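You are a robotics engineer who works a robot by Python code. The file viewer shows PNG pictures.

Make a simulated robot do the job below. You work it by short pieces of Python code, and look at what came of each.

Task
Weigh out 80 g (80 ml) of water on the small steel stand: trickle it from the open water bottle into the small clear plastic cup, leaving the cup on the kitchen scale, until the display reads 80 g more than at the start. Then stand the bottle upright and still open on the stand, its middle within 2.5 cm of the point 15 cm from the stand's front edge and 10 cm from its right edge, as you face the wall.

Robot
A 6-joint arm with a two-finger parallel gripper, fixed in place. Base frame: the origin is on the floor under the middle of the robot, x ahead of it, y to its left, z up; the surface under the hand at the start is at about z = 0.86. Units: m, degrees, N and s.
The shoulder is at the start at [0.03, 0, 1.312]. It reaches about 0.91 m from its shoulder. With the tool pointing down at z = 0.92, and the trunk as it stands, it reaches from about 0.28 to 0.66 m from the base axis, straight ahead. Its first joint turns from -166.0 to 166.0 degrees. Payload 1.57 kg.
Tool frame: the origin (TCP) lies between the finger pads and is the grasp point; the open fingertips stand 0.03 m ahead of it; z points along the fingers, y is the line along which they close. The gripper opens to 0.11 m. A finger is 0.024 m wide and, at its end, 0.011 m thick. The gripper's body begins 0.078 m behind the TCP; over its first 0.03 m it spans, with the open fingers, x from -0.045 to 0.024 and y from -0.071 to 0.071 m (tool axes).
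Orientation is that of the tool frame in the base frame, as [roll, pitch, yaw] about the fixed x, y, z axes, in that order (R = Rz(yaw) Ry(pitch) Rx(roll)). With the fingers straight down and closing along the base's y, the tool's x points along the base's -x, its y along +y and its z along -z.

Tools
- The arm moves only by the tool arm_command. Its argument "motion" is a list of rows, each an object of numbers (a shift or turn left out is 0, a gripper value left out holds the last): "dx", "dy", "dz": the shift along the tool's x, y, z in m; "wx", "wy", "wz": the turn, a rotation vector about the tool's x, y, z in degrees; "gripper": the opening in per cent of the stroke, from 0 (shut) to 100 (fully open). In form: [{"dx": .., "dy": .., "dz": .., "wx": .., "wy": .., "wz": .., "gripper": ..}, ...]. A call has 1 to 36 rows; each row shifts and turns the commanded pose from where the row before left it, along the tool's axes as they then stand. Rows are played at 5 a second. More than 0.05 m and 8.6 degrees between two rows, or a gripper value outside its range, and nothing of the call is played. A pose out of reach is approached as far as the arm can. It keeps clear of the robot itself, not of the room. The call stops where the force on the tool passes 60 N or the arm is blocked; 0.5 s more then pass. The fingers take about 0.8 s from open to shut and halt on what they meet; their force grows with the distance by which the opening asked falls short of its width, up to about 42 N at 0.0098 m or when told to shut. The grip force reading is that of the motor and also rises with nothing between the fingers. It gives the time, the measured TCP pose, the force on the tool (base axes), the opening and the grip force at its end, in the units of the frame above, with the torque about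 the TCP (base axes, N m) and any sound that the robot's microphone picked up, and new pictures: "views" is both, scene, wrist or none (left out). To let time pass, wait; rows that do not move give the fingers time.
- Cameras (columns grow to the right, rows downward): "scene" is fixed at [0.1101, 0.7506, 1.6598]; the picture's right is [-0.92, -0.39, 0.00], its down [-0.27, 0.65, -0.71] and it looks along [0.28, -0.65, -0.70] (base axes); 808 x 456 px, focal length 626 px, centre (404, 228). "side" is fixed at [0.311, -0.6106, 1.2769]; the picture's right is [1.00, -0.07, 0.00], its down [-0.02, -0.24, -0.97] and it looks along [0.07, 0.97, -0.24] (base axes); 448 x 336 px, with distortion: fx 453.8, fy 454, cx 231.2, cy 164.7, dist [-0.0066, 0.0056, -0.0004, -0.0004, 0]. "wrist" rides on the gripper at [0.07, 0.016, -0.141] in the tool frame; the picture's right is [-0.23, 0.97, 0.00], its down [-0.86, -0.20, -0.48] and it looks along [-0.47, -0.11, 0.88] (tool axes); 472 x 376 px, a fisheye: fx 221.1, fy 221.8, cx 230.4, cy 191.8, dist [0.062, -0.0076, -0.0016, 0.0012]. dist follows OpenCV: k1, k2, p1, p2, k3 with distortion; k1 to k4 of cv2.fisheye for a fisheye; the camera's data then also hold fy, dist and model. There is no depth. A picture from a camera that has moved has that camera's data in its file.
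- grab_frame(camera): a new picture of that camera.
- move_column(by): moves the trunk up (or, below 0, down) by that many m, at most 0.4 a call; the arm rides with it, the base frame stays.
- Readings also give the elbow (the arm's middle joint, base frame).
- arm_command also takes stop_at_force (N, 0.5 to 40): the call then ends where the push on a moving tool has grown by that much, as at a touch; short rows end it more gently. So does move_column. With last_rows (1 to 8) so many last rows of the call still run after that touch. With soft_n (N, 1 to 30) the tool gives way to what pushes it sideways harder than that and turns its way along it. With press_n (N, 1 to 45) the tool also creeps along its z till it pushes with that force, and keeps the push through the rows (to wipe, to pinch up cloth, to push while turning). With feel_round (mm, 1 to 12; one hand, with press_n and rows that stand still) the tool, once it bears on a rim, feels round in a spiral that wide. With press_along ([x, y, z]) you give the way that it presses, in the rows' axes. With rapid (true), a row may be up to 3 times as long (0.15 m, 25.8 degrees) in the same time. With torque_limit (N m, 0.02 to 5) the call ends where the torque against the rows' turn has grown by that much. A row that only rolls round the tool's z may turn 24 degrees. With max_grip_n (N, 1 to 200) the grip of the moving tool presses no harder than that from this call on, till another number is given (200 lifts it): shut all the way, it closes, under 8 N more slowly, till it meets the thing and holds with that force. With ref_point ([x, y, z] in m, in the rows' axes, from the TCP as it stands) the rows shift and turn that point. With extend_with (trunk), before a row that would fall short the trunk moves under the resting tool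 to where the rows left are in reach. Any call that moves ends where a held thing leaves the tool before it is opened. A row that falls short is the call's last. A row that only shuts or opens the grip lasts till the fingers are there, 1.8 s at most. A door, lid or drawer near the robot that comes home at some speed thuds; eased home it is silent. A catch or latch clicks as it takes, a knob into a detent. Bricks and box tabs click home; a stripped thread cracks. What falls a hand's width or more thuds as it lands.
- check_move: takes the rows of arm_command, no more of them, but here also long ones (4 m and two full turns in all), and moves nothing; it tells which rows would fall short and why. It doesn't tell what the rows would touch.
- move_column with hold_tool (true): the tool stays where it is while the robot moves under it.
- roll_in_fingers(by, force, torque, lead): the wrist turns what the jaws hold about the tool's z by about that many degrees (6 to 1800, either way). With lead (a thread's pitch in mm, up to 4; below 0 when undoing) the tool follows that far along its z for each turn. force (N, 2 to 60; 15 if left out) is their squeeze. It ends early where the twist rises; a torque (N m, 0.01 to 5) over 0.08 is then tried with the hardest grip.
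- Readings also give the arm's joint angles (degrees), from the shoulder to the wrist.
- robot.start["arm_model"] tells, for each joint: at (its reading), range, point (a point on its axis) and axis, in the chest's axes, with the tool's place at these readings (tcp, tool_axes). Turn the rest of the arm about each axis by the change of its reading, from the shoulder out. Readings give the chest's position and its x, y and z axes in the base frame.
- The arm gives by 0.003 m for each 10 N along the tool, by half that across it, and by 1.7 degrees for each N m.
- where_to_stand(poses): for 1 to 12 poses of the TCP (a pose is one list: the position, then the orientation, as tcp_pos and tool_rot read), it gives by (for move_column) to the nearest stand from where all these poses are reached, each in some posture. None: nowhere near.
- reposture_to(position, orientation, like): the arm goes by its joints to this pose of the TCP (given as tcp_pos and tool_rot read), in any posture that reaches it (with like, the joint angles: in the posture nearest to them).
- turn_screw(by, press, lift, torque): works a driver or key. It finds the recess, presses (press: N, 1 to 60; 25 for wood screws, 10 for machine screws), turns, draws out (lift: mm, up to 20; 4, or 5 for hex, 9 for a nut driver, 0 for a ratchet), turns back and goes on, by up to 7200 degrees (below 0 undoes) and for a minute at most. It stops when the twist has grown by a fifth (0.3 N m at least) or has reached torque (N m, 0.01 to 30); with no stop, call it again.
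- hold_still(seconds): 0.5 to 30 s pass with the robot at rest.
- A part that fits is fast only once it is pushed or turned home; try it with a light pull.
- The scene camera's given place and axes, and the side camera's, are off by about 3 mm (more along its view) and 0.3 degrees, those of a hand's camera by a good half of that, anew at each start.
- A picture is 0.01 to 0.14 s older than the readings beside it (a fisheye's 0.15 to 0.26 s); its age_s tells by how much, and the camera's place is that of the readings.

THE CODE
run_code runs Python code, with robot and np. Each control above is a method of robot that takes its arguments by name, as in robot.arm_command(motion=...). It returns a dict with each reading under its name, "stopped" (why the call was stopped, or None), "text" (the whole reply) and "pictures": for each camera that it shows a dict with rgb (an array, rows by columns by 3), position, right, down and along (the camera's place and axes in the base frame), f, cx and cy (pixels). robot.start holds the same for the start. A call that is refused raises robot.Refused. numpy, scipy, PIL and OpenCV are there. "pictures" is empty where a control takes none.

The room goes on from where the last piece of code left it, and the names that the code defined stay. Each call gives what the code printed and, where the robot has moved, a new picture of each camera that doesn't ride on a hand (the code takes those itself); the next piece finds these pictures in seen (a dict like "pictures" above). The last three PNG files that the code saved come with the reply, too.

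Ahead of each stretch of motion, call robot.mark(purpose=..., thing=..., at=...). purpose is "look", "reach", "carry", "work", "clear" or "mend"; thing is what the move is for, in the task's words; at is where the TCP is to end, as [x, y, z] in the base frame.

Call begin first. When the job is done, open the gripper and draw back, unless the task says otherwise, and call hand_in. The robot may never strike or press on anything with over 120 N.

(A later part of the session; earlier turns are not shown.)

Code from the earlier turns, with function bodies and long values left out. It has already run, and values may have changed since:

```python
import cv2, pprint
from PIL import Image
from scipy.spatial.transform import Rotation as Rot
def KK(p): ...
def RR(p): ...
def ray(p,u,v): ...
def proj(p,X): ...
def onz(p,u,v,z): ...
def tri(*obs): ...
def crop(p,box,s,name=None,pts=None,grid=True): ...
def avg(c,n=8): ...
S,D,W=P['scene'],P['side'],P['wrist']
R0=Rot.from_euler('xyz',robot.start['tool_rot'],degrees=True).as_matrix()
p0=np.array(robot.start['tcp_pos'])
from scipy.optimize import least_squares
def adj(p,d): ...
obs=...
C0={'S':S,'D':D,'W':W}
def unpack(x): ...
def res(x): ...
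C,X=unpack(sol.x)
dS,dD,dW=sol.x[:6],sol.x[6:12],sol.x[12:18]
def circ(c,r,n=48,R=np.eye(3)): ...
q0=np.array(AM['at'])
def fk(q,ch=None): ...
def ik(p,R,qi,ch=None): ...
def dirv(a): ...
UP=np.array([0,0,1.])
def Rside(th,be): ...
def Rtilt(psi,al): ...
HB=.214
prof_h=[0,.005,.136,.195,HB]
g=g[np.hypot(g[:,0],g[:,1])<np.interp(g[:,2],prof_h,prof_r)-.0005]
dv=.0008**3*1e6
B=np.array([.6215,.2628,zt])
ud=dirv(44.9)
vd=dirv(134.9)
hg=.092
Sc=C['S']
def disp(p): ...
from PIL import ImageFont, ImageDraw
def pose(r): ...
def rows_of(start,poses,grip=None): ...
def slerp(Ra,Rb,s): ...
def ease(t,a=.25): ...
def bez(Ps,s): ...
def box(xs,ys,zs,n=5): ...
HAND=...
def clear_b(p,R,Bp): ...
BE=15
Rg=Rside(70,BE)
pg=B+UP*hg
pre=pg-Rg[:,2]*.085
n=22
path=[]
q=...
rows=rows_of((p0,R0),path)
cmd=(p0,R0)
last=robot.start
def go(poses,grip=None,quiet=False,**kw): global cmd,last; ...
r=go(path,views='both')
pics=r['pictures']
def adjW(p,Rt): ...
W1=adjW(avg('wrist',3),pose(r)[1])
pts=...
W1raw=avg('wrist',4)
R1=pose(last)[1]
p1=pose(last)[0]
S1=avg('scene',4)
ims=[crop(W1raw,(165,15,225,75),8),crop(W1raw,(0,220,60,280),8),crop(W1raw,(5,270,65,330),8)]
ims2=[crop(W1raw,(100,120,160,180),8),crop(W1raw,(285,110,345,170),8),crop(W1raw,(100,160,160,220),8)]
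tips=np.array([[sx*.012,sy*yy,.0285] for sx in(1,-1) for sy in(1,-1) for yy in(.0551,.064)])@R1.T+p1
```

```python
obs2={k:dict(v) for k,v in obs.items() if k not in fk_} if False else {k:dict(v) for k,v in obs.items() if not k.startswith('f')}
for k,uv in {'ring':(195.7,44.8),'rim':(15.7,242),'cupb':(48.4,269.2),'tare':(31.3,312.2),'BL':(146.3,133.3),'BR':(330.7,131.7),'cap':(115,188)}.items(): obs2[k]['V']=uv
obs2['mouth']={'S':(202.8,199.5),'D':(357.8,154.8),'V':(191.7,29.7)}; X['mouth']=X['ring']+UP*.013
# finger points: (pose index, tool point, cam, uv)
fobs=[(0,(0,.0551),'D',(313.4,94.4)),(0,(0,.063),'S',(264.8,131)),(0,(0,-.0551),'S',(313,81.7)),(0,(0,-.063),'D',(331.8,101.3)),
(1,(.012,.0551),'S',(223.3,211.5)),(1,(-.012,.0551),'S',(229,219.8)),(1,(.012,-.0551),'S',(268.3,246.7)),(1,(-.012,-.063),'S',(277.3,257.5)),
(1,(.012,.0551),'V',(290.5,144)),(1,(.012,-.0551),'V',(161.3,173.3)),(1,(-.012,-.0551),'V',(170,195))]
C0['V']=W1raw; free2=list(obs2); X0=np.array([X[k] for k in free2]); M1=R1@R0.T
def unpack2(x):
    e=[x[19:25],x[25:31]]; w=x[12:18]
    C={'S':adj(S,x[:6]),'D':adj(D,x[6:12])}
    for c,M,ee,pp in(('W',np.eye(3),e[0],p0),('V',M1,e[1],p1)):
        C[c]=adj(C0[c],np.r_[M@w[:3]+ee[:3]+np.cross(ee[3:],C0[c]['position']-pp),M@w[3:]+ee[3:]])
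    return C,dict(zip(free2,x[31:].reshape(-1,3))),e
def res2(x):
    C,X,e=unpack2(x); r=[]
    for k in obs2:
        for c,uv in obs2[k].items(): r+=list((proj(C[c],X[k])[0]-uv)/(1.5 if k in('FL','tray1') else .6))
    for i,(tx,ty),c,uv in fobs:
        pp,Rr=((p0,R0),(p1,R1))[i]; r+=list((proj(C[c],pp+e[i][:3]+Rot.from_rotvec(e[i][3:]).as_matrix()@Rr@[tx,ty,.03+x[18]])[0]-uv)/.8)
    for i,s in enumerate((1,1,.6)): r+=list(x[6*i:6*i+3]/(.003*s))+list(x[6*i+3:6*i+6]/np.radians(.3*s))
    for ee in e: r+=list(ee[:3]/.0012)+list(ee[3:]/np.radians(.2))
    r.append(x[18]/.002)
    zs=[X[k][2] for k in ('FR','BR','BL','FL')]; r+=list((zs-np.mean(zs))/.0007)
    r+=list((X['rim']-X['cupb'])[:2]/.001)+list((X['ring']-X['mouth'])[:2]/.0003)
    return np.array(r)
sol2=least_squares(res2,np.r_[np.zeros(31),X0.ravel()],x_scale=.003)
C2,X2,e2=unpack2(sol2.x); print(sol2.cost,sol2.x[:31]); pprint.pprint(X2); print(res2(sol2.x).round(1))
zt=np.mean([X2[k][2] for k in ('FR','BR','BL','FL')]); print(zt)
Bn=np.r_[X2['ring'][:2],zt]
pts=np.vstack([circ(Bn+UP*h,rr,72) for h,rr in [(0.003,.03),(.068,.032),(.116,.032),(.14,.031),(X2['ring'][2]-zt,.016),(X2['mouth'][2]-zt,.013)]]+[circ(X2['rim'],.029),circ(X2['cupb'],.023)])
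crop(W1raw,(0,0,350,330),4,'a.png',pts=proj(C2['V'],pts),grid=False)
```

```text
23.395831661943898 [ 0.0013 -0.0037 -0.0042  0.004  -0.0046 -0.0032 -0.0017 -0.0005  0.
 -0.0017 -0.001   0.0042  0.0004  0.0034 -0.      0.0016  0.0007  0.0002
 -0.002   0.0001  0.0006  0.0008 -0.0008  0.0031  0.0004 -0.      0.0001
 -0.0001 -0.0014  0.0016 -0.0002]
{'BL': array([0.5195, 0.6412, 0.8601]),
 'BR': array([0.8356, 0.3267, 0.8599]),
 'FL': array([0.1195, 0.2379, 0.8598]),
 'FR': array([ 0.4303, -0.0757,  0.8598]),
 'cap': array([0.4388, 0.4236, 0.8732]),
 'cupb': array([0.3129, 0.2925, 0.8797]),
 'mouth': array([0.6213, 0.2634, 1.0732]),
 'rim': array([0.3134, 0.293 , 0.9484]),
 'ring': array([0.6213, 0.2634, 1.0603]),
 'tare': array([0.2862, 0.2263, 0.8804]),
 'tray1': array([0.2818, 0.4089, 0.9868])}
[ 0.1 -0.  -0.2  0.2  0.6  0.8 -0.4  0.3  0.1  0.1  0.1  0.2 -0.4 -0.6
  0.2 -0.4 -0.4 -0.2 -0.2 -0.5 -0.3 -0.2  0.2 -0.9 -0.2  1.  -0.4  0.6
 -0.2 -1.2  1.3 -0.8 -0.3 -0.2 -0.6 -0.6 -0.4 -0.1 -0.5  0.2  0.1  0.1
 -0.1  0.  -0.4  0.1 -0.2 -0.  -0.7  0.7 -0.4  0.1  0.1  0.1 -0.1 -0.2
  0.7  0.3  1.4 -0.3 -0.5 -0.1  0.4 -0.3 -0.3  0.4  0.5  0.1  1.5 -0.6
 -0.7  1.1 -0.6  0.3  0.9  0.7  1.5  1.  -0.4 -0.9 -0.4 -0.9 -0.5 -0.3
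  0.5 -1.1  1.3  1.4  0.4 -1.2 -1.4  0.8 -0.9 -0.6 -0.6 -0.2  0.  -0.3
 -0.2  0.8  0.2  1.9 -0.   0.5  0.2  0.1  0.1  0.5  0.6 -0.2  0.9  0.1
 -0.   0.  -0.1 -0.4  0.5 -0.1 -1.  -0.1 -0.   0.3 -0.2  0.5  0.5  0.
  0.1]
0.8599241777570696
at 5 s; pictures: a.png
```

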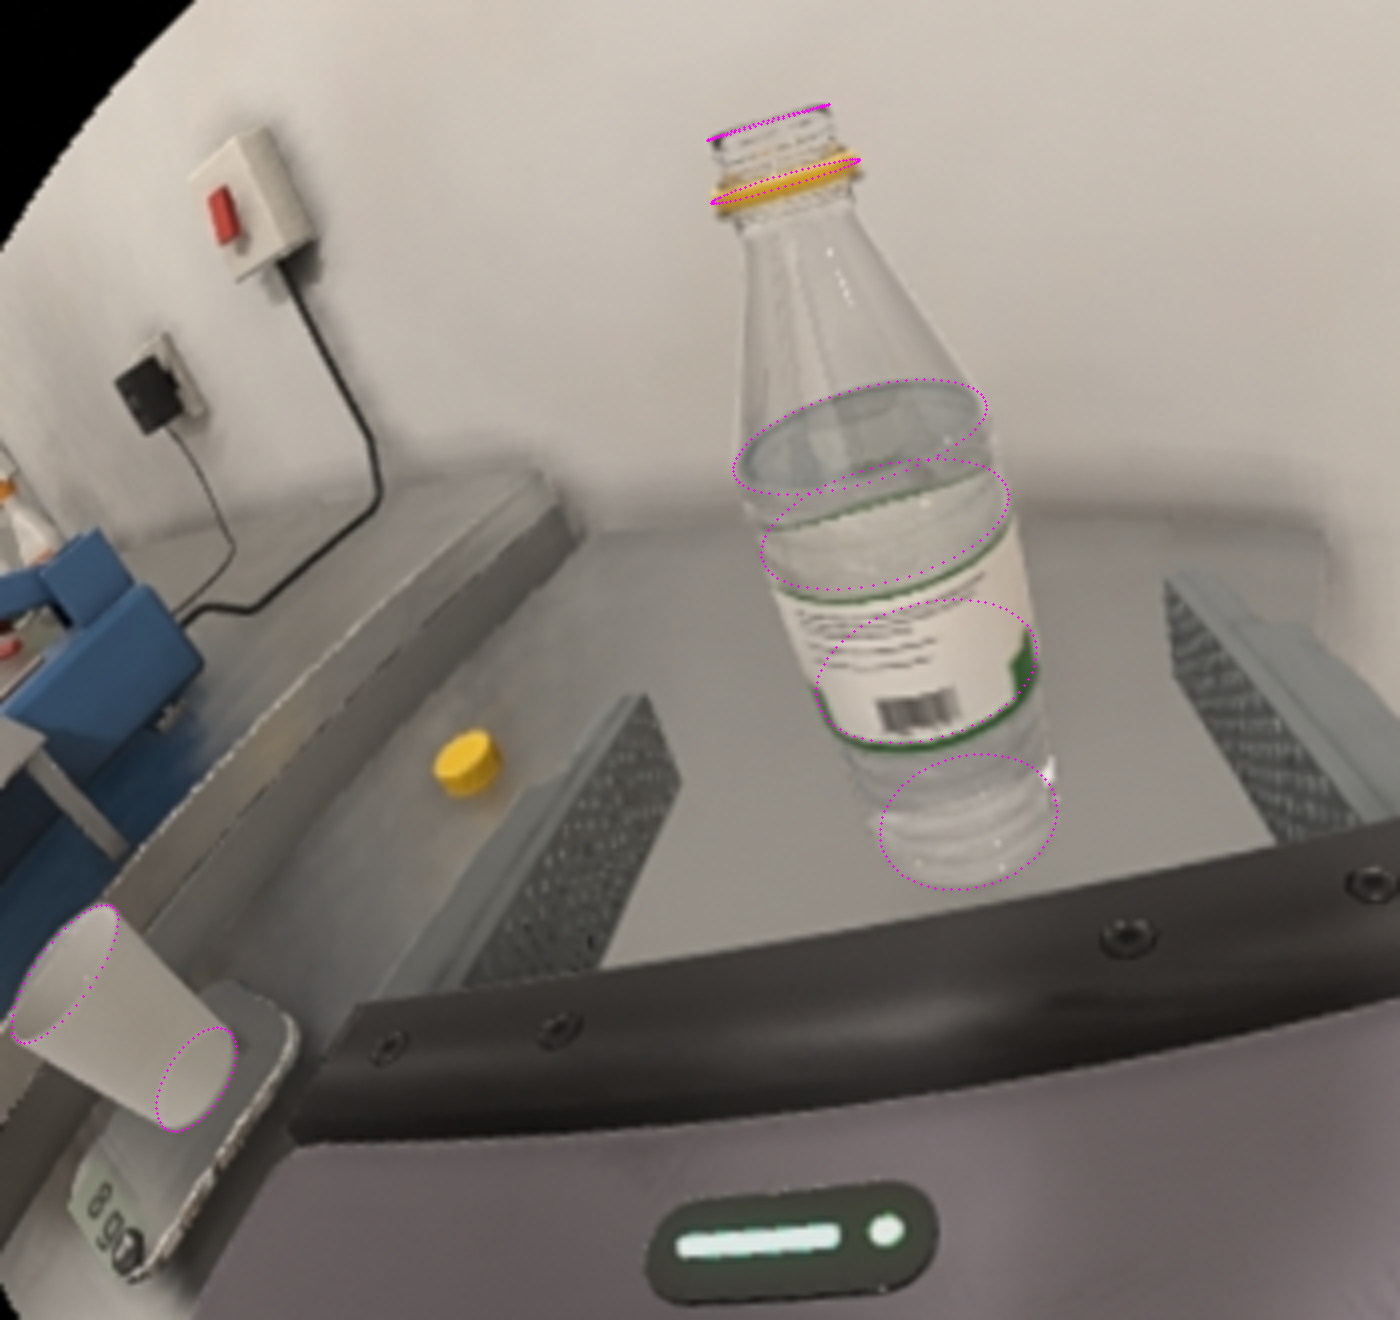

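```python
B=Bn.copy(); CUP=X2['rim'].copy(); HB=.2133; hg=.088
T=X2['FR']+.15*ud+.10*vd; T[2]=zt; print(T)
pg=B+UP*hg; cmd=pose(last); a=cmd
n=7; path=[(a[0]+(pg-a[0])*ease(i/n,.35),slerp(a[1],Rg,i/n)) for i in range(1,n+1)]
robot.mark(purpose='reach',thing='water bottle',at=pg.tolist())
r=go(path,grip=[None]*3+[85,80,76,76])
r=go([(pg,Rg)]*2,grip=[0,0],max_grip_n=15,views='wrist')
Wg=avg('wrist',4); rg=r
def camW(p,r):
    M=pose(r)[1]@R0.T; w=sol2.x[12:18]; return adj(p,np.r_[M@w[:3],M@w[3:]])
Sc2,Dc2=C2['S'],C2['D']
BM=np.vstack([circ(UP*h,rr,72) for h,rr in [(0.003,.03),(.064,.032),(.112,.032),(.2004,.016),(HB,.013)]])
crop(Wg,(0,0,472,376),3,'a.png',pts=proj(camW(Wg,r),BM+B),grid=False)
```

```text
[0.466  0.101  0.8599]
clock: 6.5
tcp_pos: [0.6201, 0.2654, 0.9464]
tool_rot: [179.5, -74.8, 70.2]
ft_force: [-0.6, 0.4, -0.1]
wrist_torque: [0.0, 0.01, 0.03]
gripper_width: 0.0841
finger_force: 0.1
joint angles: [-5.0, 88.8, 0.0, 66.1, 84.8, 77.5, 2.9]
elbow: [0.3724, 0.0314, 1.2831]
joints allow a turn about the tool's z of: [170.0, -170.0]
trunk travel left (down, up): [-0.305, 0.285]
chest position: [0.0002, 0.0011, 1.3122]
chest axes: [[1.0, 0.0, 0.0], [0.0, 1.0, 0.0], [0.0, 0.0, 1.0]]
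err [-0.0012  0.002  -0.0015] [-0.2324 -0.0544 -0.2827]
clock: 8.9
tcp_pos: [0.6201, 0.2653, 0.9466]
tool_rot: [-180.0, -75.0, 69.8]
ft_force: [0.3, -0.2, 2.3]
mean force: [0.14, 0.09, 0.69]
wrist_torque: [-0.04, 0.02, 0.04]
gripper_width: 0.0621
finger_force: 11.7
joint angles: [-5.0, 88.9, 0.0, 65.9, 84.7, 77.6, 3.1]
elbow: [0.3724, 0.0314, 1.2831]
joints allow a turn about the tool's z of: [170.0, -170.0]
trunk travel left (down, up): [-0.305, 0.285]
chest position: [-0.0002, 0.001, 1.3122]
chest axes: [[1.0, 0.0, 0.0002], [0.0, 1.0, 0.0001], [-0.0002, -0.0001, 1.0]]
err [-0.0012  0.0019 -0.0013] [ 0.   0.  -0.2]
at 9 s; pictures: scene, side, a.png
```

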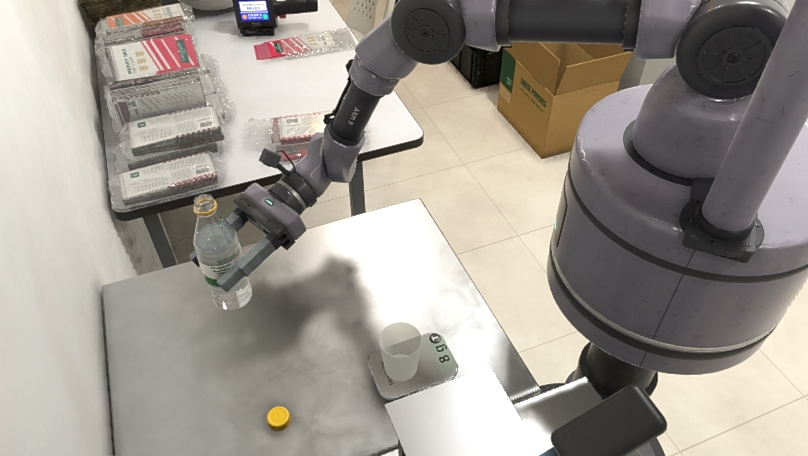

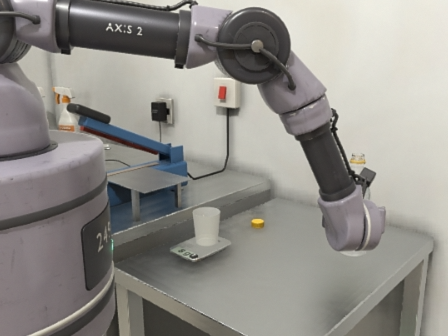

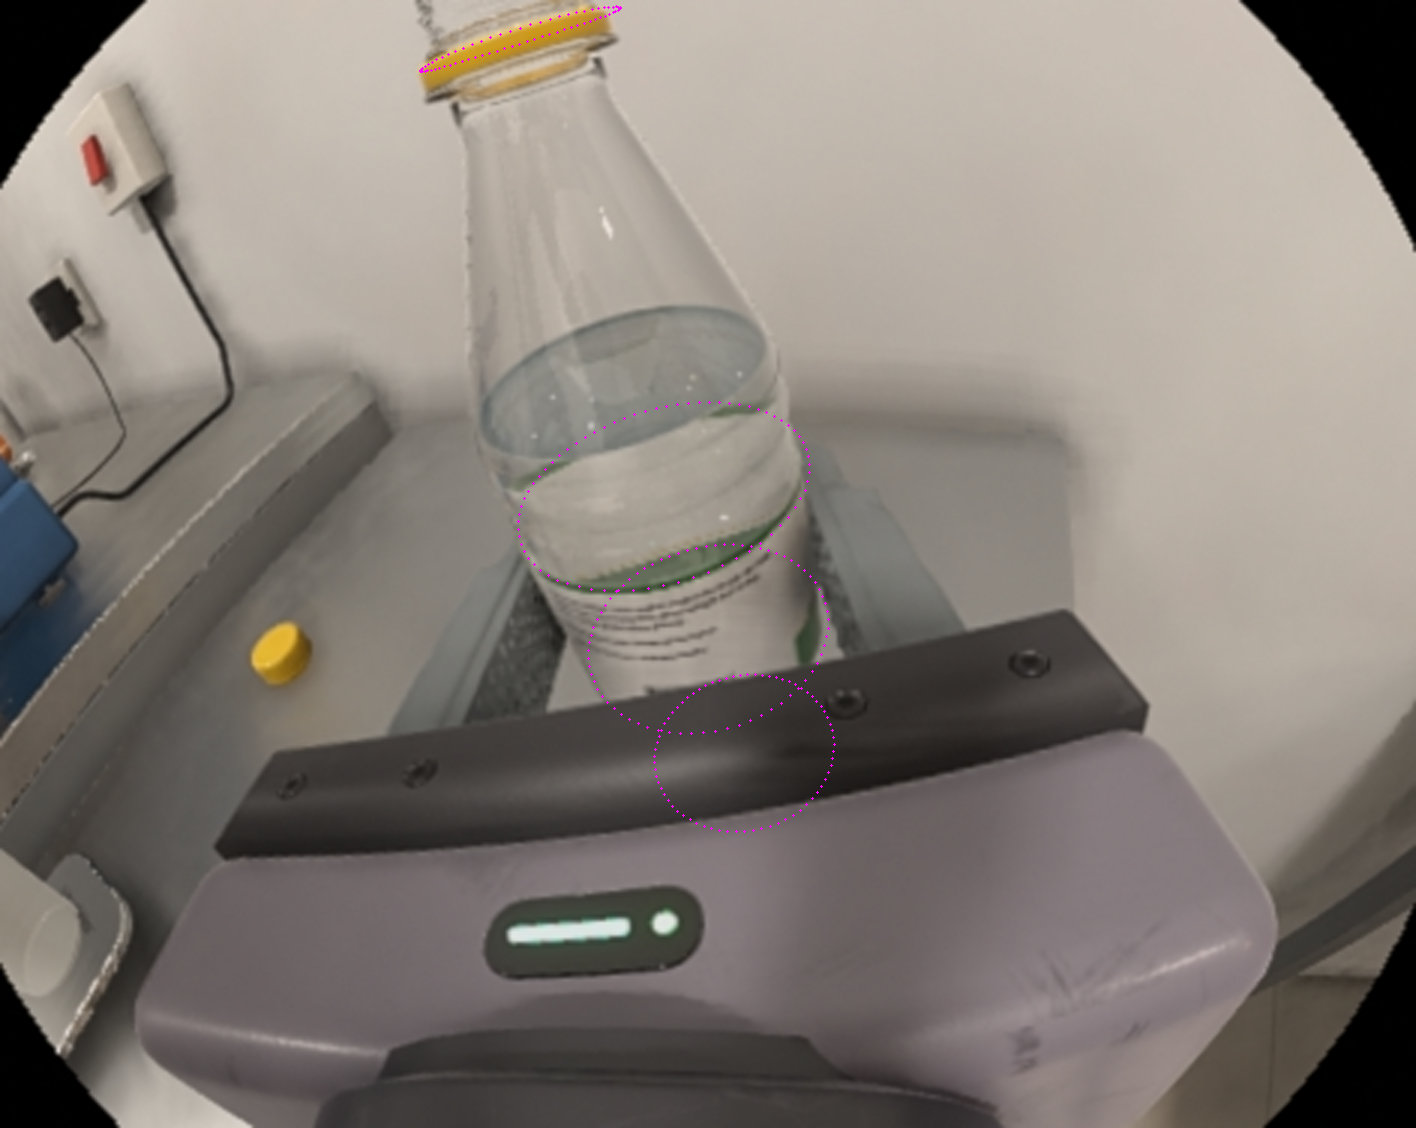

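```python
import time
from scipy.optimize import minimize
from scipy import ndimage as ndi
cmd=(np.array([.6200,.2648,.9464]),Rg); Bh=np.array([.6205,.2637,zt])
b_t=Rg.T@(Bh-cmd[0]); print('base in tool',b_t)
F=ImageFont.load_default(160)
def glyph(txt,sw=2):
    im=Image.new('L',(640,256),0); ImageDraw.Draw(im).text((320,170),txt,font=F,fill=255,anchor='ms',stroke_width=sw); return np.array(im,np.float32)/255
def warp(G,cx,cy,sx,sy,bl=3.0):
    M=np.array([[sx,0,cx-320*sx],[0,sy,cy-170*sy]],np.float32)
    return cv2.GaussianBlur(cv2.warpAffine(cv2.GaussianBlur(G,(0,0),1.2),M,(320,128)),(0,0),bl)
def dark(p):
    d=disp(p).astype(np.float32)[:,:,1]; bg=np.percentile(d[20:100,26:210],65); return np.clip(1-d/bg,-.03,1)
def ncc(a,b):
    a=a-a.mean();b=b-b.mean(); return float((a*b).sum()/np.sqrt((a*a).sum()*(b*b).sum()+1e-9))
d0=dark(avg('scene',4)); ROI=np.s_[17:104,24:212]
for sw in (0,2,4):
    G=glyph('8 g',sw)
    o=minimize(lambda x:-ncc(warp(G,x[0],x[1],x[2]/100,x[3]/100,x[4])[ROI],d0[ROI]),[140,84,55,55,3],method='Nelder-Mead'); print(sw,o.x,o.fun)
    if sw==2: fit=o.x
G=glyph('8 g'); x=fit
Image.fromarray((255-255*np.clip(np.vstack([d0,warp(G,x[0],x[1],x[2]/100,x[3]/100,x[4]),warp(glyph('88 g'),x[0],x[1],x[2]/100,x[3]/100,x[4])]),0,1)).astype(np.uint8)).resize((640,768)).save('a.png')
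PSI=175; TH=105; Rup=Rside(TH,BE)
lip_t=b_t+Rup.T@(UP*HB+dirv(PSI)*.012); ax_t=Rup.T@UP
LIPXY=CUP-dirv(PSI)*.008
def lipz(al):
    a=np.radians(al); z1=zt+.014+HB*np.cos(a)+.02*np.sin(a); z2=CUP[2]+.019; k=.004
    return k*np.logaddexp(z1/k,z2/k)
corr=np.zeros(3)
def pour(al):
    R=Rtilt(PSI,al)@Rup; return np.r_[LIPXY[:2],lipz(al)]+corr-R@lip_t,R
BS=np.vstack([circ(UP*h,np.interp(h,[0,.136,.192,.195,.196,.203,.204,HB],[.032,.032,.013,.013,.0165,.0165,.013,.013]),36) for h in np.arange(0,HB,.002)])@Rup+b_t
RIM=circ(CUP,.029,60)
from scipy.spatial.distance import cdist
A0=50; pe,Re=pour(A0); n=24; carry=[]
for i in range(1,n+1):
    t=i/n; s=ease(t,.3); al=A0*ease((t-.3)/.7,.35); th=70+(TH-70)*ease((t-.1)/.8,.35)
    carry.append((bez([cmd[0],cmd[0]+UP*.06,pe+[.05,0,.035],pe],s),Rtilt(PSI,al)@Rside(th,BE)))
q=np.array(last['joint angles'])
for p,R in carry+[pour(a) for a in range(54,91,4)]:
    q,e=ik(p,R,q); Q=BS@R.T+p
    print(p,np.degrees(np.arccos(min(1,(R@ax_t)[2]))).round(),q.round(),round(e,4),'low',(Q[:,2].min()-zt).round(3),'hand',((HAND@R.T+p)[:,2].min()-zt).round(3),'rim',cdist(Q,RIM).min().round(3))
print(robot.check_move(motion=rows_of(cmd,carry+[pour(a) for a in range(54,91,4)]))['text'])
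```

```text
base in tool [-0.0838  0.0008  0.0215]
0 [139.2748  81.9748  56.6453  50.7888   3.3196] -0.8664441108703613
2 [139.2898  81.8842  56.5342  50.4578   2.6452] -0.8590297698974609
4 [139.226   81.6844  56.4491  49.8966   2.1253] -0.845167875289917
[0.62   0.2648 0.9471] 0.0 [-5. 89.  0. 66. 84. 78.  3.] 0.0 low 0.001 hand 0.064 rim 0.247
[0.6199 0.2648 0.9493] 0.0 [-5. 89.  0. 66. 84. 78.  3.] 0.0 low 0.003 hand 0.066 rim 0.247
[0.6194 0.2649 0.9528] 0.0 [-5. 88.  0. 67. 84. 78.  3.] 0.0 low 0.006 hand 0.07 rim 0.247
[0.6182 0.265  0.9573] 0.0 [-5. 87.  0. 68. 84. 78.  3.] 0.0 low 0.011 hand 0.074 rim 0.246
[0.6156 0.2654 0.9626] 0.0 [-5. 86.  0. 68. 83. 79.  3.] 0.0 low 0.016 hand 0.079 rim 0.243
[0.6112 0.2659 0.9682] 0.0 [-5. 86.  0. 69. 81. 79.  3.] 0.0 low 0.022 hand 0.085 rim 0.239
[0.6042 0.2668 0.9737] 0.0 [-4. 85.  0. 70. 79. 80.  3.] 0.0 low 0.027 hand 0.091 rim 0.232
[0.5945 0.268  0.9786] 0.0 [-4. 84.  0. 72. 77. 82.  2.] 0.0 low 0.032 hand 0.095 rim 0.222
[0.5831 0.2694 0.9821] 1.0 [-4. 83.  0. 73. 74. 83. -0.] 0.0 low 0.035 hand 0.097 rim 0.211
[0.5702 0.271  0.9843] 3.0 [-4. 82.  0. 74. 72. 84. -3.] 0.0 low 0.036 hand 0.097 rim 0.199
[0.5562 0.2726 0.9854] 6.0 [-4. 82.  0. 76. 70. 85. -7.] 0.0 low 0.036 hand 0.095 rim 0.186
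[0.5413 0.2743 0.9854] 9.0 [ -5.  81.   0.  78.  68.  86. -12.] 0.0 low 0.035 hand 0.091 rim 0.172
[0.526  0.276  0.9844] 13.0 [ -5.  80.   0.  81.  67.  86. -18.] 0.0 low 0.033 hand 0.087 rim 0.157
[0.5104 0.2776 0.9825] 18.0 [ -5.  79.   0.  84.  67.  85. -25.] 0.0 low 0.031 hand 0.082 rim 0.14
[0.4948 0.2791 0.9797] 22.0 [ -6.  78.   0.  87.  67.  84. -31.] 0.0 low 0.028 hand 0.074 rim 0.123
[0.4797 0.2805 0.9761] 27.0 [ -6.  77.   0.  90.  68.  83. -37.] 0.0 low 0.025 hand 0.065 rim 0.105
[0.4652 0.2817 0.9719] 31.0 [ -7.  76.   0.  93.  69.  81. -43.] 0.0 low 0.022 hand 0.057 rim 0.086
[0.453  0.2826 0.9675] 36.0 [ -8.  75.   0.  96.  71.  79. -50.] 0.0 low 0.019 hand 0.048 rim 0.07
[0.4434 0.2832 0.9634] 40.0 [ -8.  74.   0.  99.  74.  78. -56.] 0.0 low 0.018 hand 0.041 rim 0.056
[0.4363 0.2835 0.9599] 44.0 [ -9.  74.   0. 101.  76.  77. -62.] 0.0 low 0.016 hand 0.034 rim 0.046
[0.4311 0.2837 0.957 ] 46.0 [ -9.  74.   0. 102.  78.  76. -66.] 0.0 low 0.015 hand 0.03 rim 0.038
[0.4277 0.2837 0.9549] 48.0 [ -9.  74.   0. 104.  80.  76. -70.] 0.0 low 0.015 hand 0.026 rim 0.033
[0.4258 0.2837 0.9536] 50.0 [ -9.  74.   0. 104.  81.  76. -72.] 0.0 low 0.014 hand 0.024 rim 0.03
[0.4252 0.2837 0.9532] 50.0 [ -9.  74.   0. 104.  81.  77. -72.] 0.0 low 0.014 hand 0.024 rim 0.029
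[0.43   0.2833 0.9498] 54.0 [ -9.  75.   0. 104.  83.  77. -77.] 0.0 low 0.014 hand 0.018 rim 0.028
[0.4343 0.283  0.946 ] 58.0 [-10.  75.   0. 104.  86.  77. -83.] 0.0 low 0.014 hand 0.012 rim 0.025
[0.4381 0.2826 0.9418] 62.0 [-10.  76.   0. 104.  88.  78. -88.] 0.0 low 0.014 hand 0.007 rim 0.02
[0.4412 0.2823 0.9376] 66.0 [-10.  77.   0. 104.  90.  78. -93.] 0.0 low 0.014 hand 0.002 rim 0.014
[0.4438 0.2821 0.9363] 70.0 [-10.  77.   0. 104.  91.  80. -99.] 0.0 low 0.018 hand -0.0 rim 0.009
[0.4458 0.2819 0.943 ] 74.0 [ -10.   77.    0.  106.   93.   81. -104.] 0.0 low 0.03 hand 0.006 rim 0.01
[0.4472 0.2818 0.9517] 78.0 [ -10.   76.    0.  108.   94.   82. -110.] 0.0 low 0.044 hand 0.015 rim 0.012
[0.448  0.2818 0.9605] 82.0 [ -11.   75.    0.  109.   96.   84. -115.] 0.0 low 0.058 hand 0.024 rim 0.013
[0.4482 0.2817 0.9694] 86.0 [ -11.   74.    0.  111.   97.   86. -121.] 0.0 low 0.073 hand 0.033 rim 0.014
[0.4477 0.2818 0.9783] 90.0 [ -11.   73.    0.  113.   98.   88. -126.] 0.0 low 0.088 hand 0.042 rim 0.015
every row is in reach
at 9 s; pictures: scene, side, a.png
```

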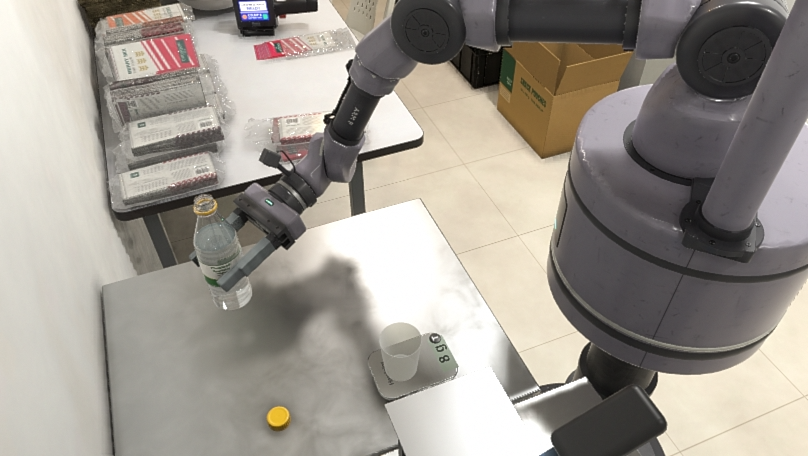

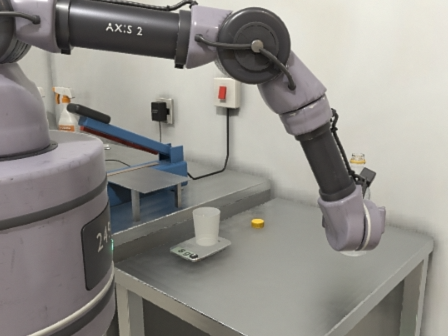

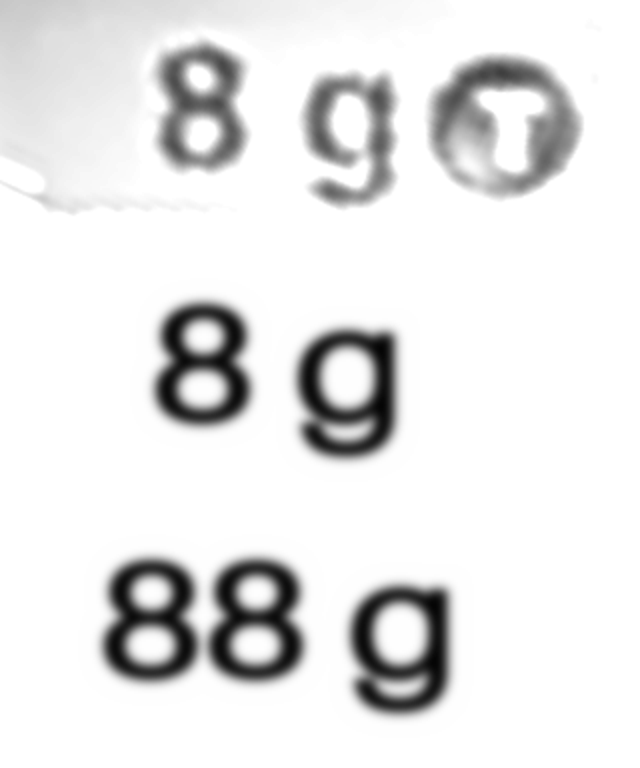

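```python
HAND=np.vstack([box((-.012,.012),(.031,.05),(-.078,.03)),box((-.012,.012),(-.05,-.031),(-.078,.03)),box((-.045,.03),(-.071,.071),(-.16,-.078),7),box((.03,.1),(-.02,.05),(-.18,-.12))])
def lipz(al):
    a=np.radians(al); z1=zt+.017+HB*np.cos(a)+.02*np.sin(a); z2=CUP[2]+.020; k=.005
    return k*np.logaddexp(z1/k,z2/k)
for PSI,TH in [(175,115),(170,115),(175,120),(170,120)]:
    Rup=Rside(TH,BE); lip_t=b_t+Rup.T@(UP*HB+dirv(PSI)*.012); LIPXY=CUP-dirv(PSI)*.008; q=np.array(last['joint angles']); print(PSI,TH)
    for a in (50,62,68,74,82):
        p,R=pour(a); q,e=ik(p,R,q); Q=BS@R.T+p
        print(a,p,q.round(),'low',(Q[:,2].min()-zt).round(3),'hand',((HAND@R.T+p)[:,2].min()-zt).round(3),'rim',cdist(Q,RIM).min().round(3),'wrist',fk(q)[2][5],'px',proj(Dc2,[p+R@[.07,.016,-.141],fk(q)[2][5],p+R@lip_t]).round().ravel())
```

```text
175 115
50 [0.4251 0.2836 0.9561] [-11.  70.   0. 103.  75.  67. -61.] low 0.017 hand 0.041 rim 0.03 wrist [0.4345 0.0787 1.0865] px [244. 162. 282. 174. 209. 174.]
62 [0.438  0.2824 0.9448] [-11.  71.   0. 105.  86.  65. -78.] low 0.017 hand 0.026 rim 0.022 wrist [0.4199 0.08   1.0779] px [238. 173. 273. 179. 209. 190.]
68 [0.4426 0.282  0.939 ] [-12.  72.   0. 106.  91.  66. -88.] low 0.018 hand 0.02 rim 0.014 wrist [0.4106 0.0808 1.0714] px [234. 179. 267. 183. 210. 199.]
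74 [0.4458 0.2817 0.9442] [-12.  71.   0. 108.  96.  67. -97.] low 0.031 hand 0.025 rim 0.011 wrist [0.4001 0.0817 1.0743] px [230. 181. 260. 181. 210. 202.]
82 [0.448  0.2816 0.9615] [ -13.   69.    0.  112.  102.   70. -110.] low 0.059 hand 0.043 rim 0.014 wrist [0.3845 0.0831 1.0864] px [224. 178. 251. 174. 210. 202.]
170 115
50 [0.4238 0.2738 0.9561] [-11.  68.   0. 106.  78.  62. -59.] low 0.017 hand 0.041 rim 0.03 wrist [0.4282 0.0777 1.0997] px [243. 159. 279. 166. 209. 174.]
62 [0.4366 0.2715 0.9448] [-12.  68.   0. 108.  91.  60. -78.] low 0.017 hand 0.026 rim 0.022 wrist [0.4108 0.0808 1.0932] px [235. 169. 267. 170. 209. 190.]
68 [0.4411 0.2707 0.939 ] [-12.  69.   0. 110.  97.  60. -88.] low 0.018 hand 0.02 rim 0.014 wrist [0.4    0.0827 1.0874] px [231. 175. 260. 173. 210. 199.]
74 [0.4443 0.2701 0.9442] [-13.  68.   0. 112. 103.  62. -98.] low 0.031 hand 0.025 rim 0.011 wrist [0.3879 0.0849 1.0909] px [227. 176. 253. 171. 210. 202.]
82 [0.4465 0.2698 0.9614] [ -14.   65.    0.  117.  111.   65. -111.] low 0.059 hand 0.043 rim 0.014 wrist [0.3702 0.088  1.1035] px [220. 173. 242. 163. 210. 202.]
175 120
50 [0.4251 0.2835 0.9561] [-12.  68.   0. 101.  71.  63. -55.] low 0.017 hand 0.041 rim 0.03 wrist [0.4465 0.0886 1.0997] px [247. 158. 289. 164. 209. 174.]
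62 [0.438  0.2823 0.9448] [-13.  69.   0. 104.  84.  59. -73.] low 0.017 hand 0.026 rim 0.022 wrist [0.4289 0.0901 1.0932] px [240. 168. 278. 168. 209. 190.]
68 [0.4426 0.2819 0.939 ] [-13.  69.   0. 106.  91.  59. -83.] low 0.018 hand 0.02 rim 0.014 wrist [0.4179 0.0911 1.0874] px [236. 175. 271. 171. 210. 199.]
74 [0.4458 0.2816 0.9442] [-14.  68.   0. 108.  97.  60. -94.] low 0.031 hand 0.025 rim 0.011 wrist [0.4058 0.0921 1.0909] px [231. 176. 263. 169. 210. 202.]
82 [0.448  0.2815 0.9614] [ -15.   66.    0.  113.  105.   63. -107.] low 0.059 hand 0.043 rim 0.014 wrist [0.3879 0.0937 1.1035] px [225. 173. 252. 162. 210. 202.]
170 120
50 [0.4238 0.2737 0.9561] [-12.  66.   0. 104.  73.  58. -52.] low 0.017 hand 0.042 rim 0.03 wrist [0.4406 0.0881 1.1121] px [246. 155. 286. 157. 209. 174.]
62 [0.4366 0.2714 0.9447] [-13.  66.   0. 107.  88.  54. -71.] low 0.017 hand 0.027 rim 0.022 wrist [0.4204 0.0917 1.1075] px [238. 165. 273. 159. 209. 190.]
68 [0.4411 0.2706 0.939 ] [-14.  66.   0. 109.  96.  54. -83.] low 0.018 hand 0.021 rim 0.014 wrist [0.4081 0.0938 1.1024] px [233. 171. 265. 162. 210. 199.]
74 [0.4443 0.27   0.9441] [-15.  65.   0. 112. 104.  55. -94.] low 0.031 hand 0.026 rim 0.011 wrist [0.3945 0.0962 1.1065] px [228. 172. 256. 159. 210. 202.]
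82 [0.4465 0.2697 0.9614] [ -16.   63.    0.  117.  114.   58. -108.] low 0.059 hand 0.044 rim 0.014 wrist [0.3746 0.0998 1.1196] px [222. 169. 244. 151. 210. 202.]
at 9 s; pictures: none, as the robot has not moved
```

```python
PSI,TH=175,120
Rup=Rside(TH,BE); lip_t=b_t+Rup.T@(UP*HB+dirv(PSI)*.012); LIPXY=CUP-dirv(PSI)*.008
A0=50; pe,Re=pour(A0); n=25; carry=[]
for i in range(1,n+1):
    t=i/n; s=ease(t,.3); al=A0*ease((t-.3)/.7,.35); th=70+(TH-70)*ease((t-.12)/.85,.35)
    carry.append((bez([cmd[0],cmd[0]+UP*.06,pe+[.05,0,.035],pe],s),Rtilt(PSI,al)@Rside(th,BE)))
print(min((BS@R.T+p)[:,2].min()-zt for p,R in carry[5:]))
ck=robot.check_move(motion=rows_of(cmd,carry+[pour(a) for a in range(54,91,4)]))['text']; print(ck)
def show(r=None):
    r=r or last; p,R=cmd
    s=avg('scene',3); d=avg('side',3); w=avg('wrist',2)
    Q=(BM[::3]@Rup+b_t)@R.T+p
    a=crop(s,(250,250,480,410),5,pts=proj(Sc2,Q)); b=crop(d,(160,140,390,275),5,pts=proj(Dc2,Q))
    Image.fromarray(np.vstack([a,b])).save('a.png')
    Image.fromarray(np.hstack([Wg['rgb'],w['rgb']])).resize((1888,752),Image.LANCZOS).save('b.png')
    return s,d,w
if 'every row is in reach' in ck:
    robot.mark(purpose='carry',thing='water bottle',at=pe.tolist())
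    r=go(carry); ang=A0
    s50,d50,w50=show()
```

```text
0.01700002534787126
every row is in reach
clock: 14.1
tcp_pos: [0.427, 0.2852, 0.9561]
tool_rot: [133.5, -30.8, 160.3]
ft_force: [-0.7, 0.7, -3.7]
wrist_torque: [-0.02, 0.04, -0.02]
gripper_width: 0.0624
finger_force: 12.9
joint angles: [-12.2, 68.3, 0.0, 101.0, 71.1, 62.4, -54.2]
elbow: [0.3545, 0.0716, 1.4072]
joints allow a turn about the tool's z of: [220.0, -110.0]
trunk travel left (down, up): [-0.305, 0.285]
chest position: [0.0001, 0.0015, 1.3122]
chest axes: [[1.0, 0.0, 0.0], [0.0, 1.0, -0.0003], [0.0, 0.0003, 1.0]]
err [ 0.0019  0.0017 -0.    ] [-0.0757  0.3714 -0.3437]
at 14 s; pictures: scene, side, a.png, b.png
```

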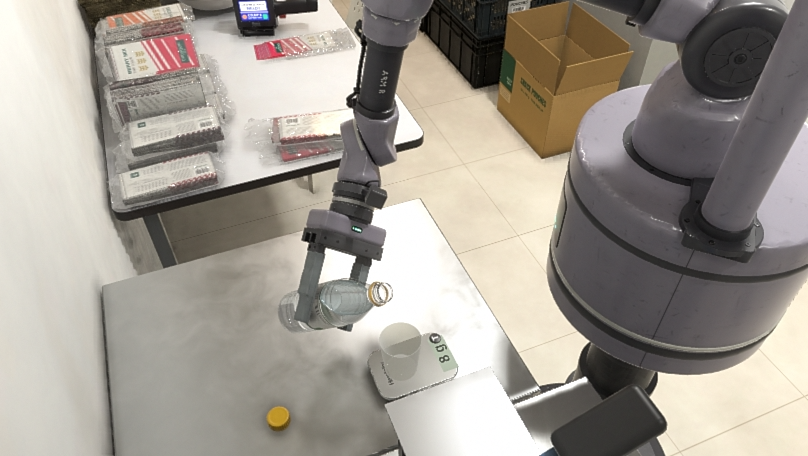

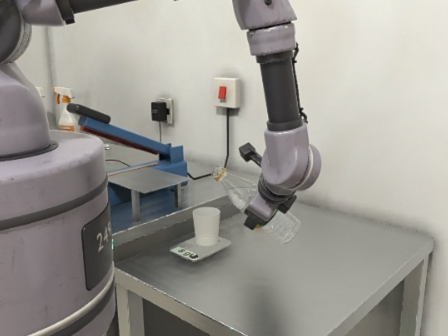

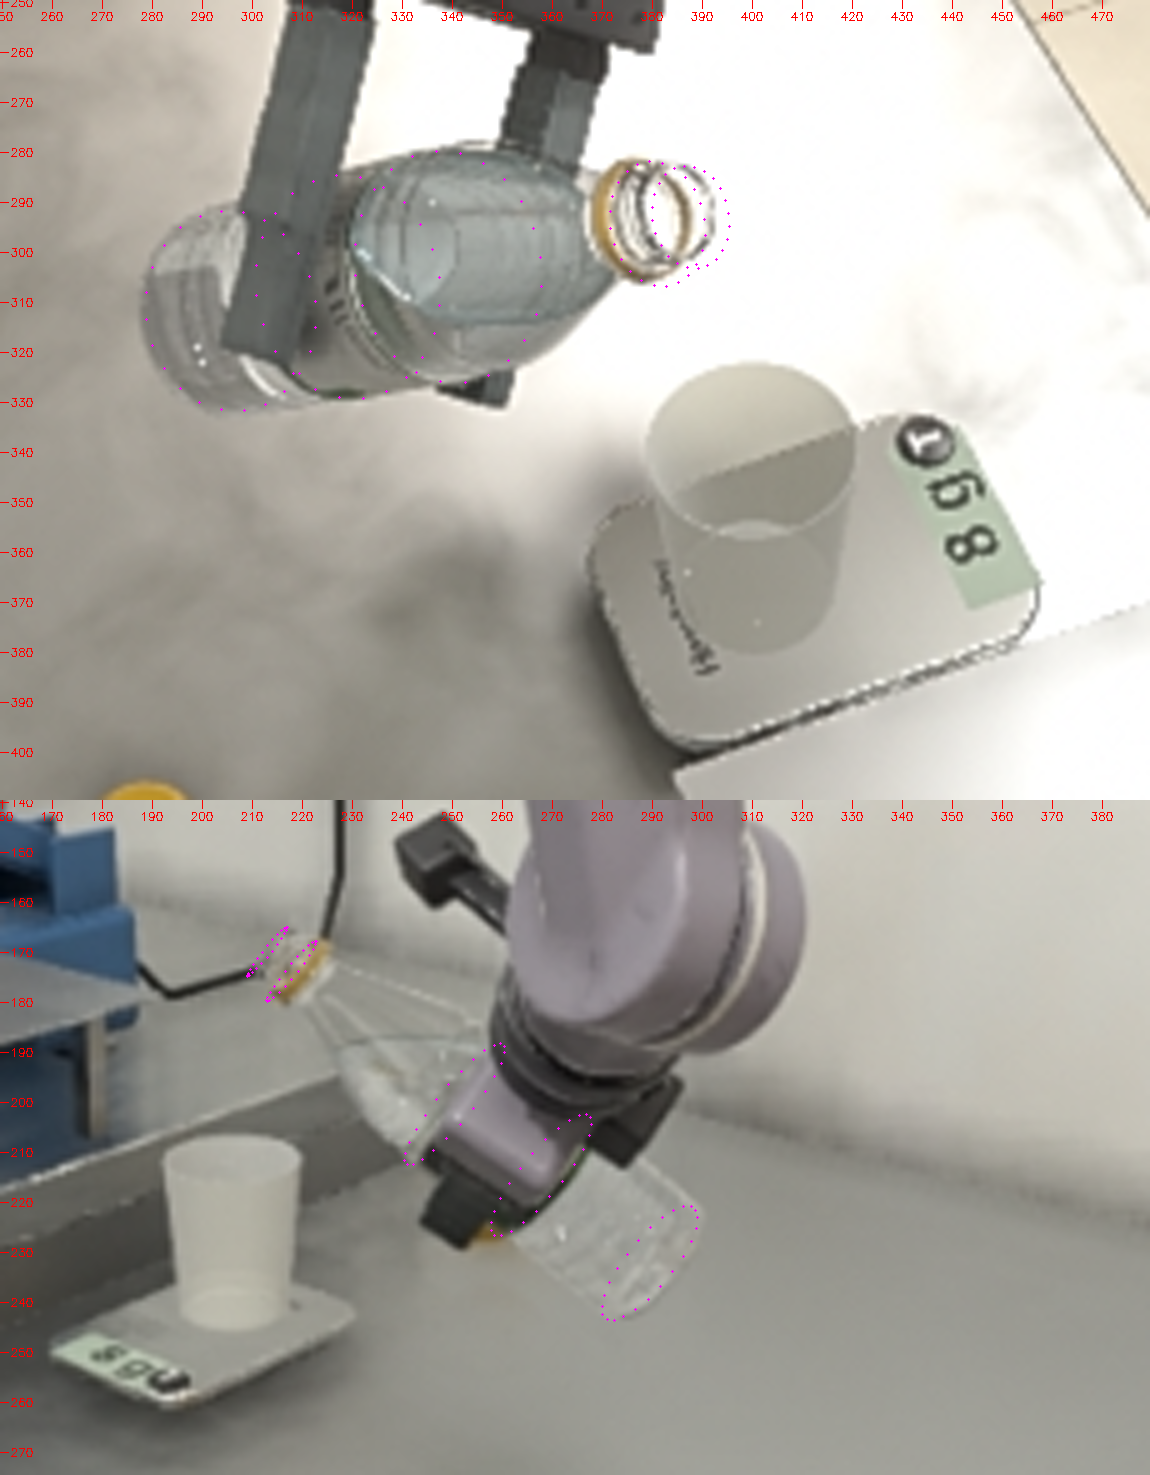

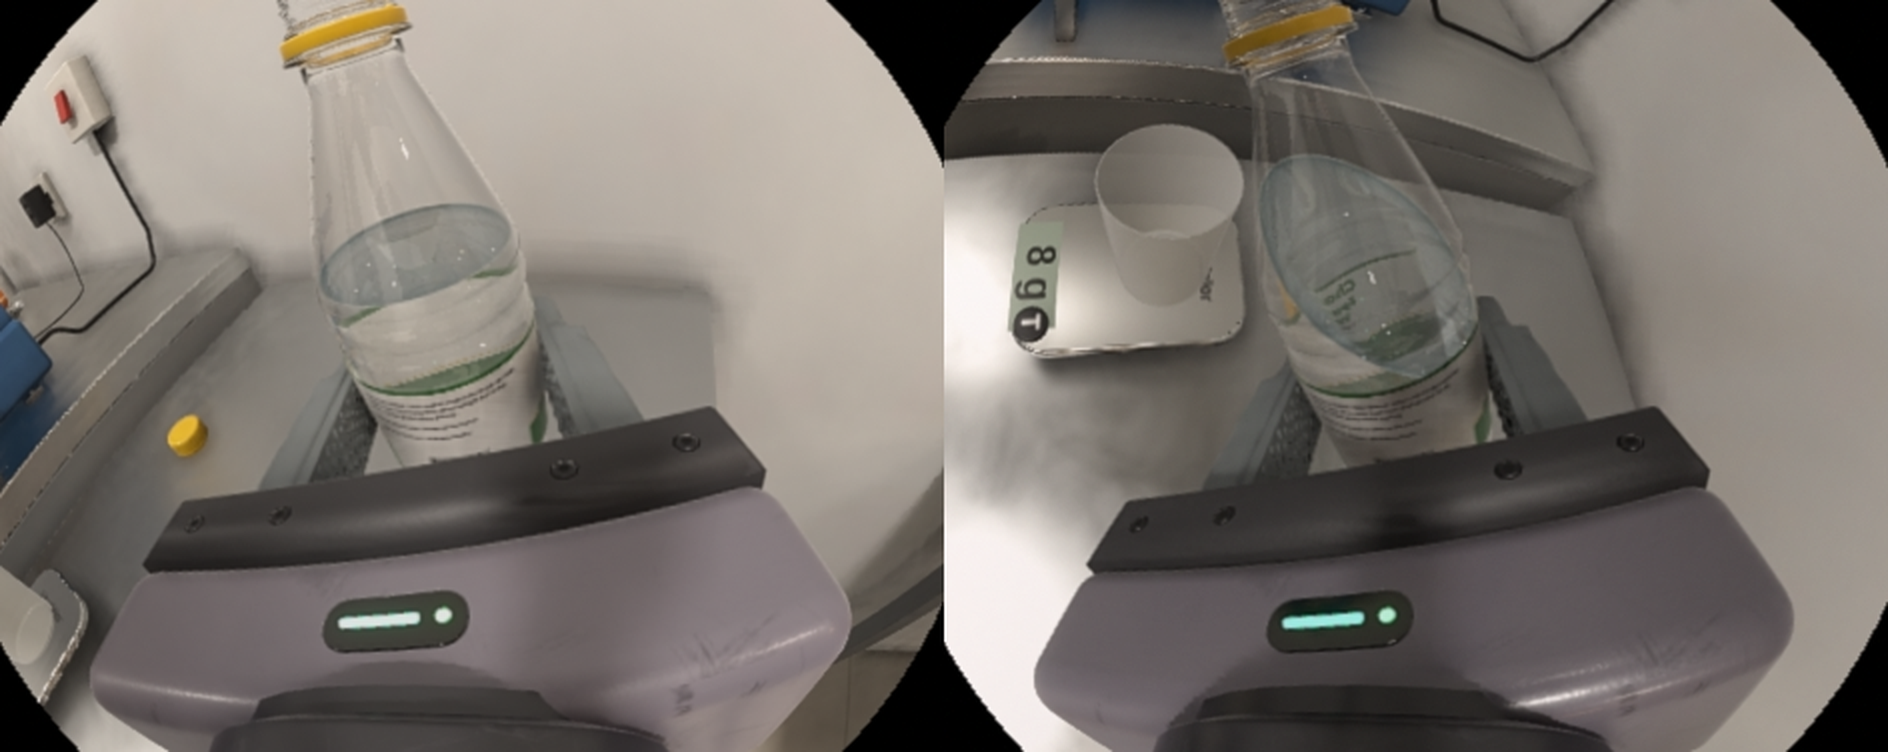

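```python
from scipy.interpolate import splprep,splev
def sp(P):
    P=np.array(P,float)
    if len(P)<4: return P
    return np.array(splev(np.linspace(0,1,60),splprep(P.T,s=0)[0])).T
def el(cx,cy,rx,ry,e=.85):
    t=np.linspace(0,2*np.pi,60); return np.c_[cx+rx*np.sign(np.cos(t))*abs(np.cos(t))**e,cy+ry*np.sign(np.sin(t))*abs(np.sin(t))**e]
six=sp([(1020,1385),(750,1435),(450,1320),(270,980),(245,700),(300,300),(450,100),(680,50),(960,160),(1070,473),(960,790),(680,895),(400,790),(270,550)])
DG={0:[el(651,745,415,695)],1:[sp([(320,85),(1050,85)]),sp([(685,85),(685,1420),(290,1340)])],
2:[sp([(210,1320),(380,1405),(586,1435),(850,1350),(970,1100),(880,830),(650,560),(250,120)]),sp([(220,85),(1030,85)])],
3:[sp([(260,1365),(600,1435),(880,1350),(985,1130),(880,900),(600,805),(480,805)]),sp([(600,805),(900,710),(1040,430),(900,150),(560,56),(220,140)])],
4:[sp([(875,70),(875,1420)]),sp([(800,1420),(170,450),(1120,436)])],
5:[sp([(950,1408),(313,1408),(313,830)]),sp([(313,830),(600,890),(900,780),(1020,473),(900,165),(560,56),(220,130)])],
6:[six],7:[sp([(230,1408),(1030,1408),(500,70)])],8:[el(651,1115,370,325),el(651,420,412,370)],9:[np.array([1303,1490])-six]}
GG=[el(620,570,410,490),sp([(1022,1060),(1022,150)]),sp([(1022,150),(930,-220),(600,-350),(300,-290)])]
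def rend(n,sc=1,dx=0,dy=0):
    im=np.zeros((128,320),np.uint8); k=80.7/2048*sc; s=str(n); wd=1303*len(s)+651+1300; x0=139+dx-wd*k/2; yb=62+(82.5-62)*sc+dy
    for j,gl in enumerate([DG[int(c)] for c in s]+[GG]):
        off=j*1303+(651 if j==len(s) else 0)
        for c in gl: cv2.polylines(im,[(np.c_[x0+(c[:,0]+off)*k,yb-c[:,1]*k]*16).astype(np.int32)],False,255,6,cv2.LINE_AA,4)
    return cv2.GaussianBlur(im.astype(np.float32)/255,(0,0),2.0)
def feat(a):
    a=cv2.GaussianBlur(a,(0,0),1.5)-cv2.GaussianBlur(a,(0,0),9); a=a[20:90:2,40:160:2].ravel(); a=a-a.mean(); return a/np.linalg.norm(a)
keys=[(n,sc,dx,dy) for n in range(0,100) for sc in (1,.93,.86,.79) for dx in(-2,0,2) for dy in(-2,0,2)]
TM=np.array([feat(rend(*k)) for k in keys],np.float32); KN=np.array([k[0] for k in keys])
def read(p):
    sc=TM@feat(dark(p)); i=sc.argmax(); return int(KN[i]),round(float(sc[i]),2),round(float(sc[i]-sc[KN!=KN[i]].max()),3),keys[i][1:]
t=time.time(); print(read(s50),read(S),time.time()-t)
ringm=tri((Sc2,378,293.7),(Dc2,220,173.8)); ringp=cmd[0]+cmd[1]@(b_t+ax_t*.2004); print(ringm,ringp)
def level(al,V):
    a=np.radians(al); hh=g[::7,2]*np.cos(a)-g[::7,0]*np.sin(a); return np.quantile(hh,V/(len(g)*dv))-(HB*np.cos(a)-.011*np.sin(a))
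print([(a,round(level(a,412),4)) for a in (50,60,64,68,70,72,74,76)])
o,d=ray(Dc2,226.5,189); print('water tip',o+d*(.290-o[1])/d[1],'lip',cmd[0]+cmd[1]@lip_t)
LOG=[]
def tilt(to,n,dc=np.zeros(3),eas=False):
    global ang,corr
    ps=[];c0=corr.copy()
    for i in range(1,n+1):
        s=ease(i/n) if eas else i/n; corr=c0+dc*s; ps.append(pour(ang+(to-ang)*s))
    r=go(ps,quiet=True,views='scene'); ang=to; p=r['pictures']['scene']; rd=read(p)
    ma=np.degrees(np.arccos((pose(r)[1]@ax_t)[2])); LOG.append((r['clock'],to,rd,p))
    print(r['clock'],round(to,2),round(ma,2),rd,r['stopped'],r['ft_force'],[l for l in r['text'].split('\n') if 'sound' in l or 'heard' in l]); return rd[0]
if read(s50)[0]==8:
    robot.mark(purpose='work',thing='water bottle',at=pour(80)[0].tolist())
    w=tilt(62,7,dc=np.clip(ringp-ringm[0],-.004,.004))
    if w==8: w=tilt(67,4)
    if w==8: w=tilt(70,3)
    if w!=8: tilt(ang-4,2)
    _=show()
```

```text
(8, 0.9, 0.131, (0.93, -2, 0)) (8, 0.9, 0.13, (0.93, -2, 0)) 0.011640071868896484
(array([0.3432, 0.2912, 1.0299]), [0.0001, 0.0001]) [0.3389 0.2908 1.0303]
[(50, np.float64(-0.0373)), (60, np.float64(-0.0244)), (64, np.float64(-0.0189)), (68, np.float64(-0.0131)), (70, np.float64(-0.0101)), (72, np.float64(-0.007)), (74, np.float64(-0.0039)), (76, np.float64(-0.0007))]
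water tip [0.3567 0.29   0.9973] lip [0.3214 0.2923 1.0294]
16.0 62 61.98 (8, 0.9, 0.131, (0.93, -2, 0)) None [0.2, -0.8, -4.4] []
17.0 67 66.86 (8, 0.9, 0.132, (0.93, -2, 0)) None [-0.1, -0.3, -3.5] []
17.9 70 69.7 (8, 0.9, 0.129, (0.93, -2, 0)) None [-0.5, -0.1, -4.2] []
at 18 s; pictures: scene, side, a.png, b.png
```

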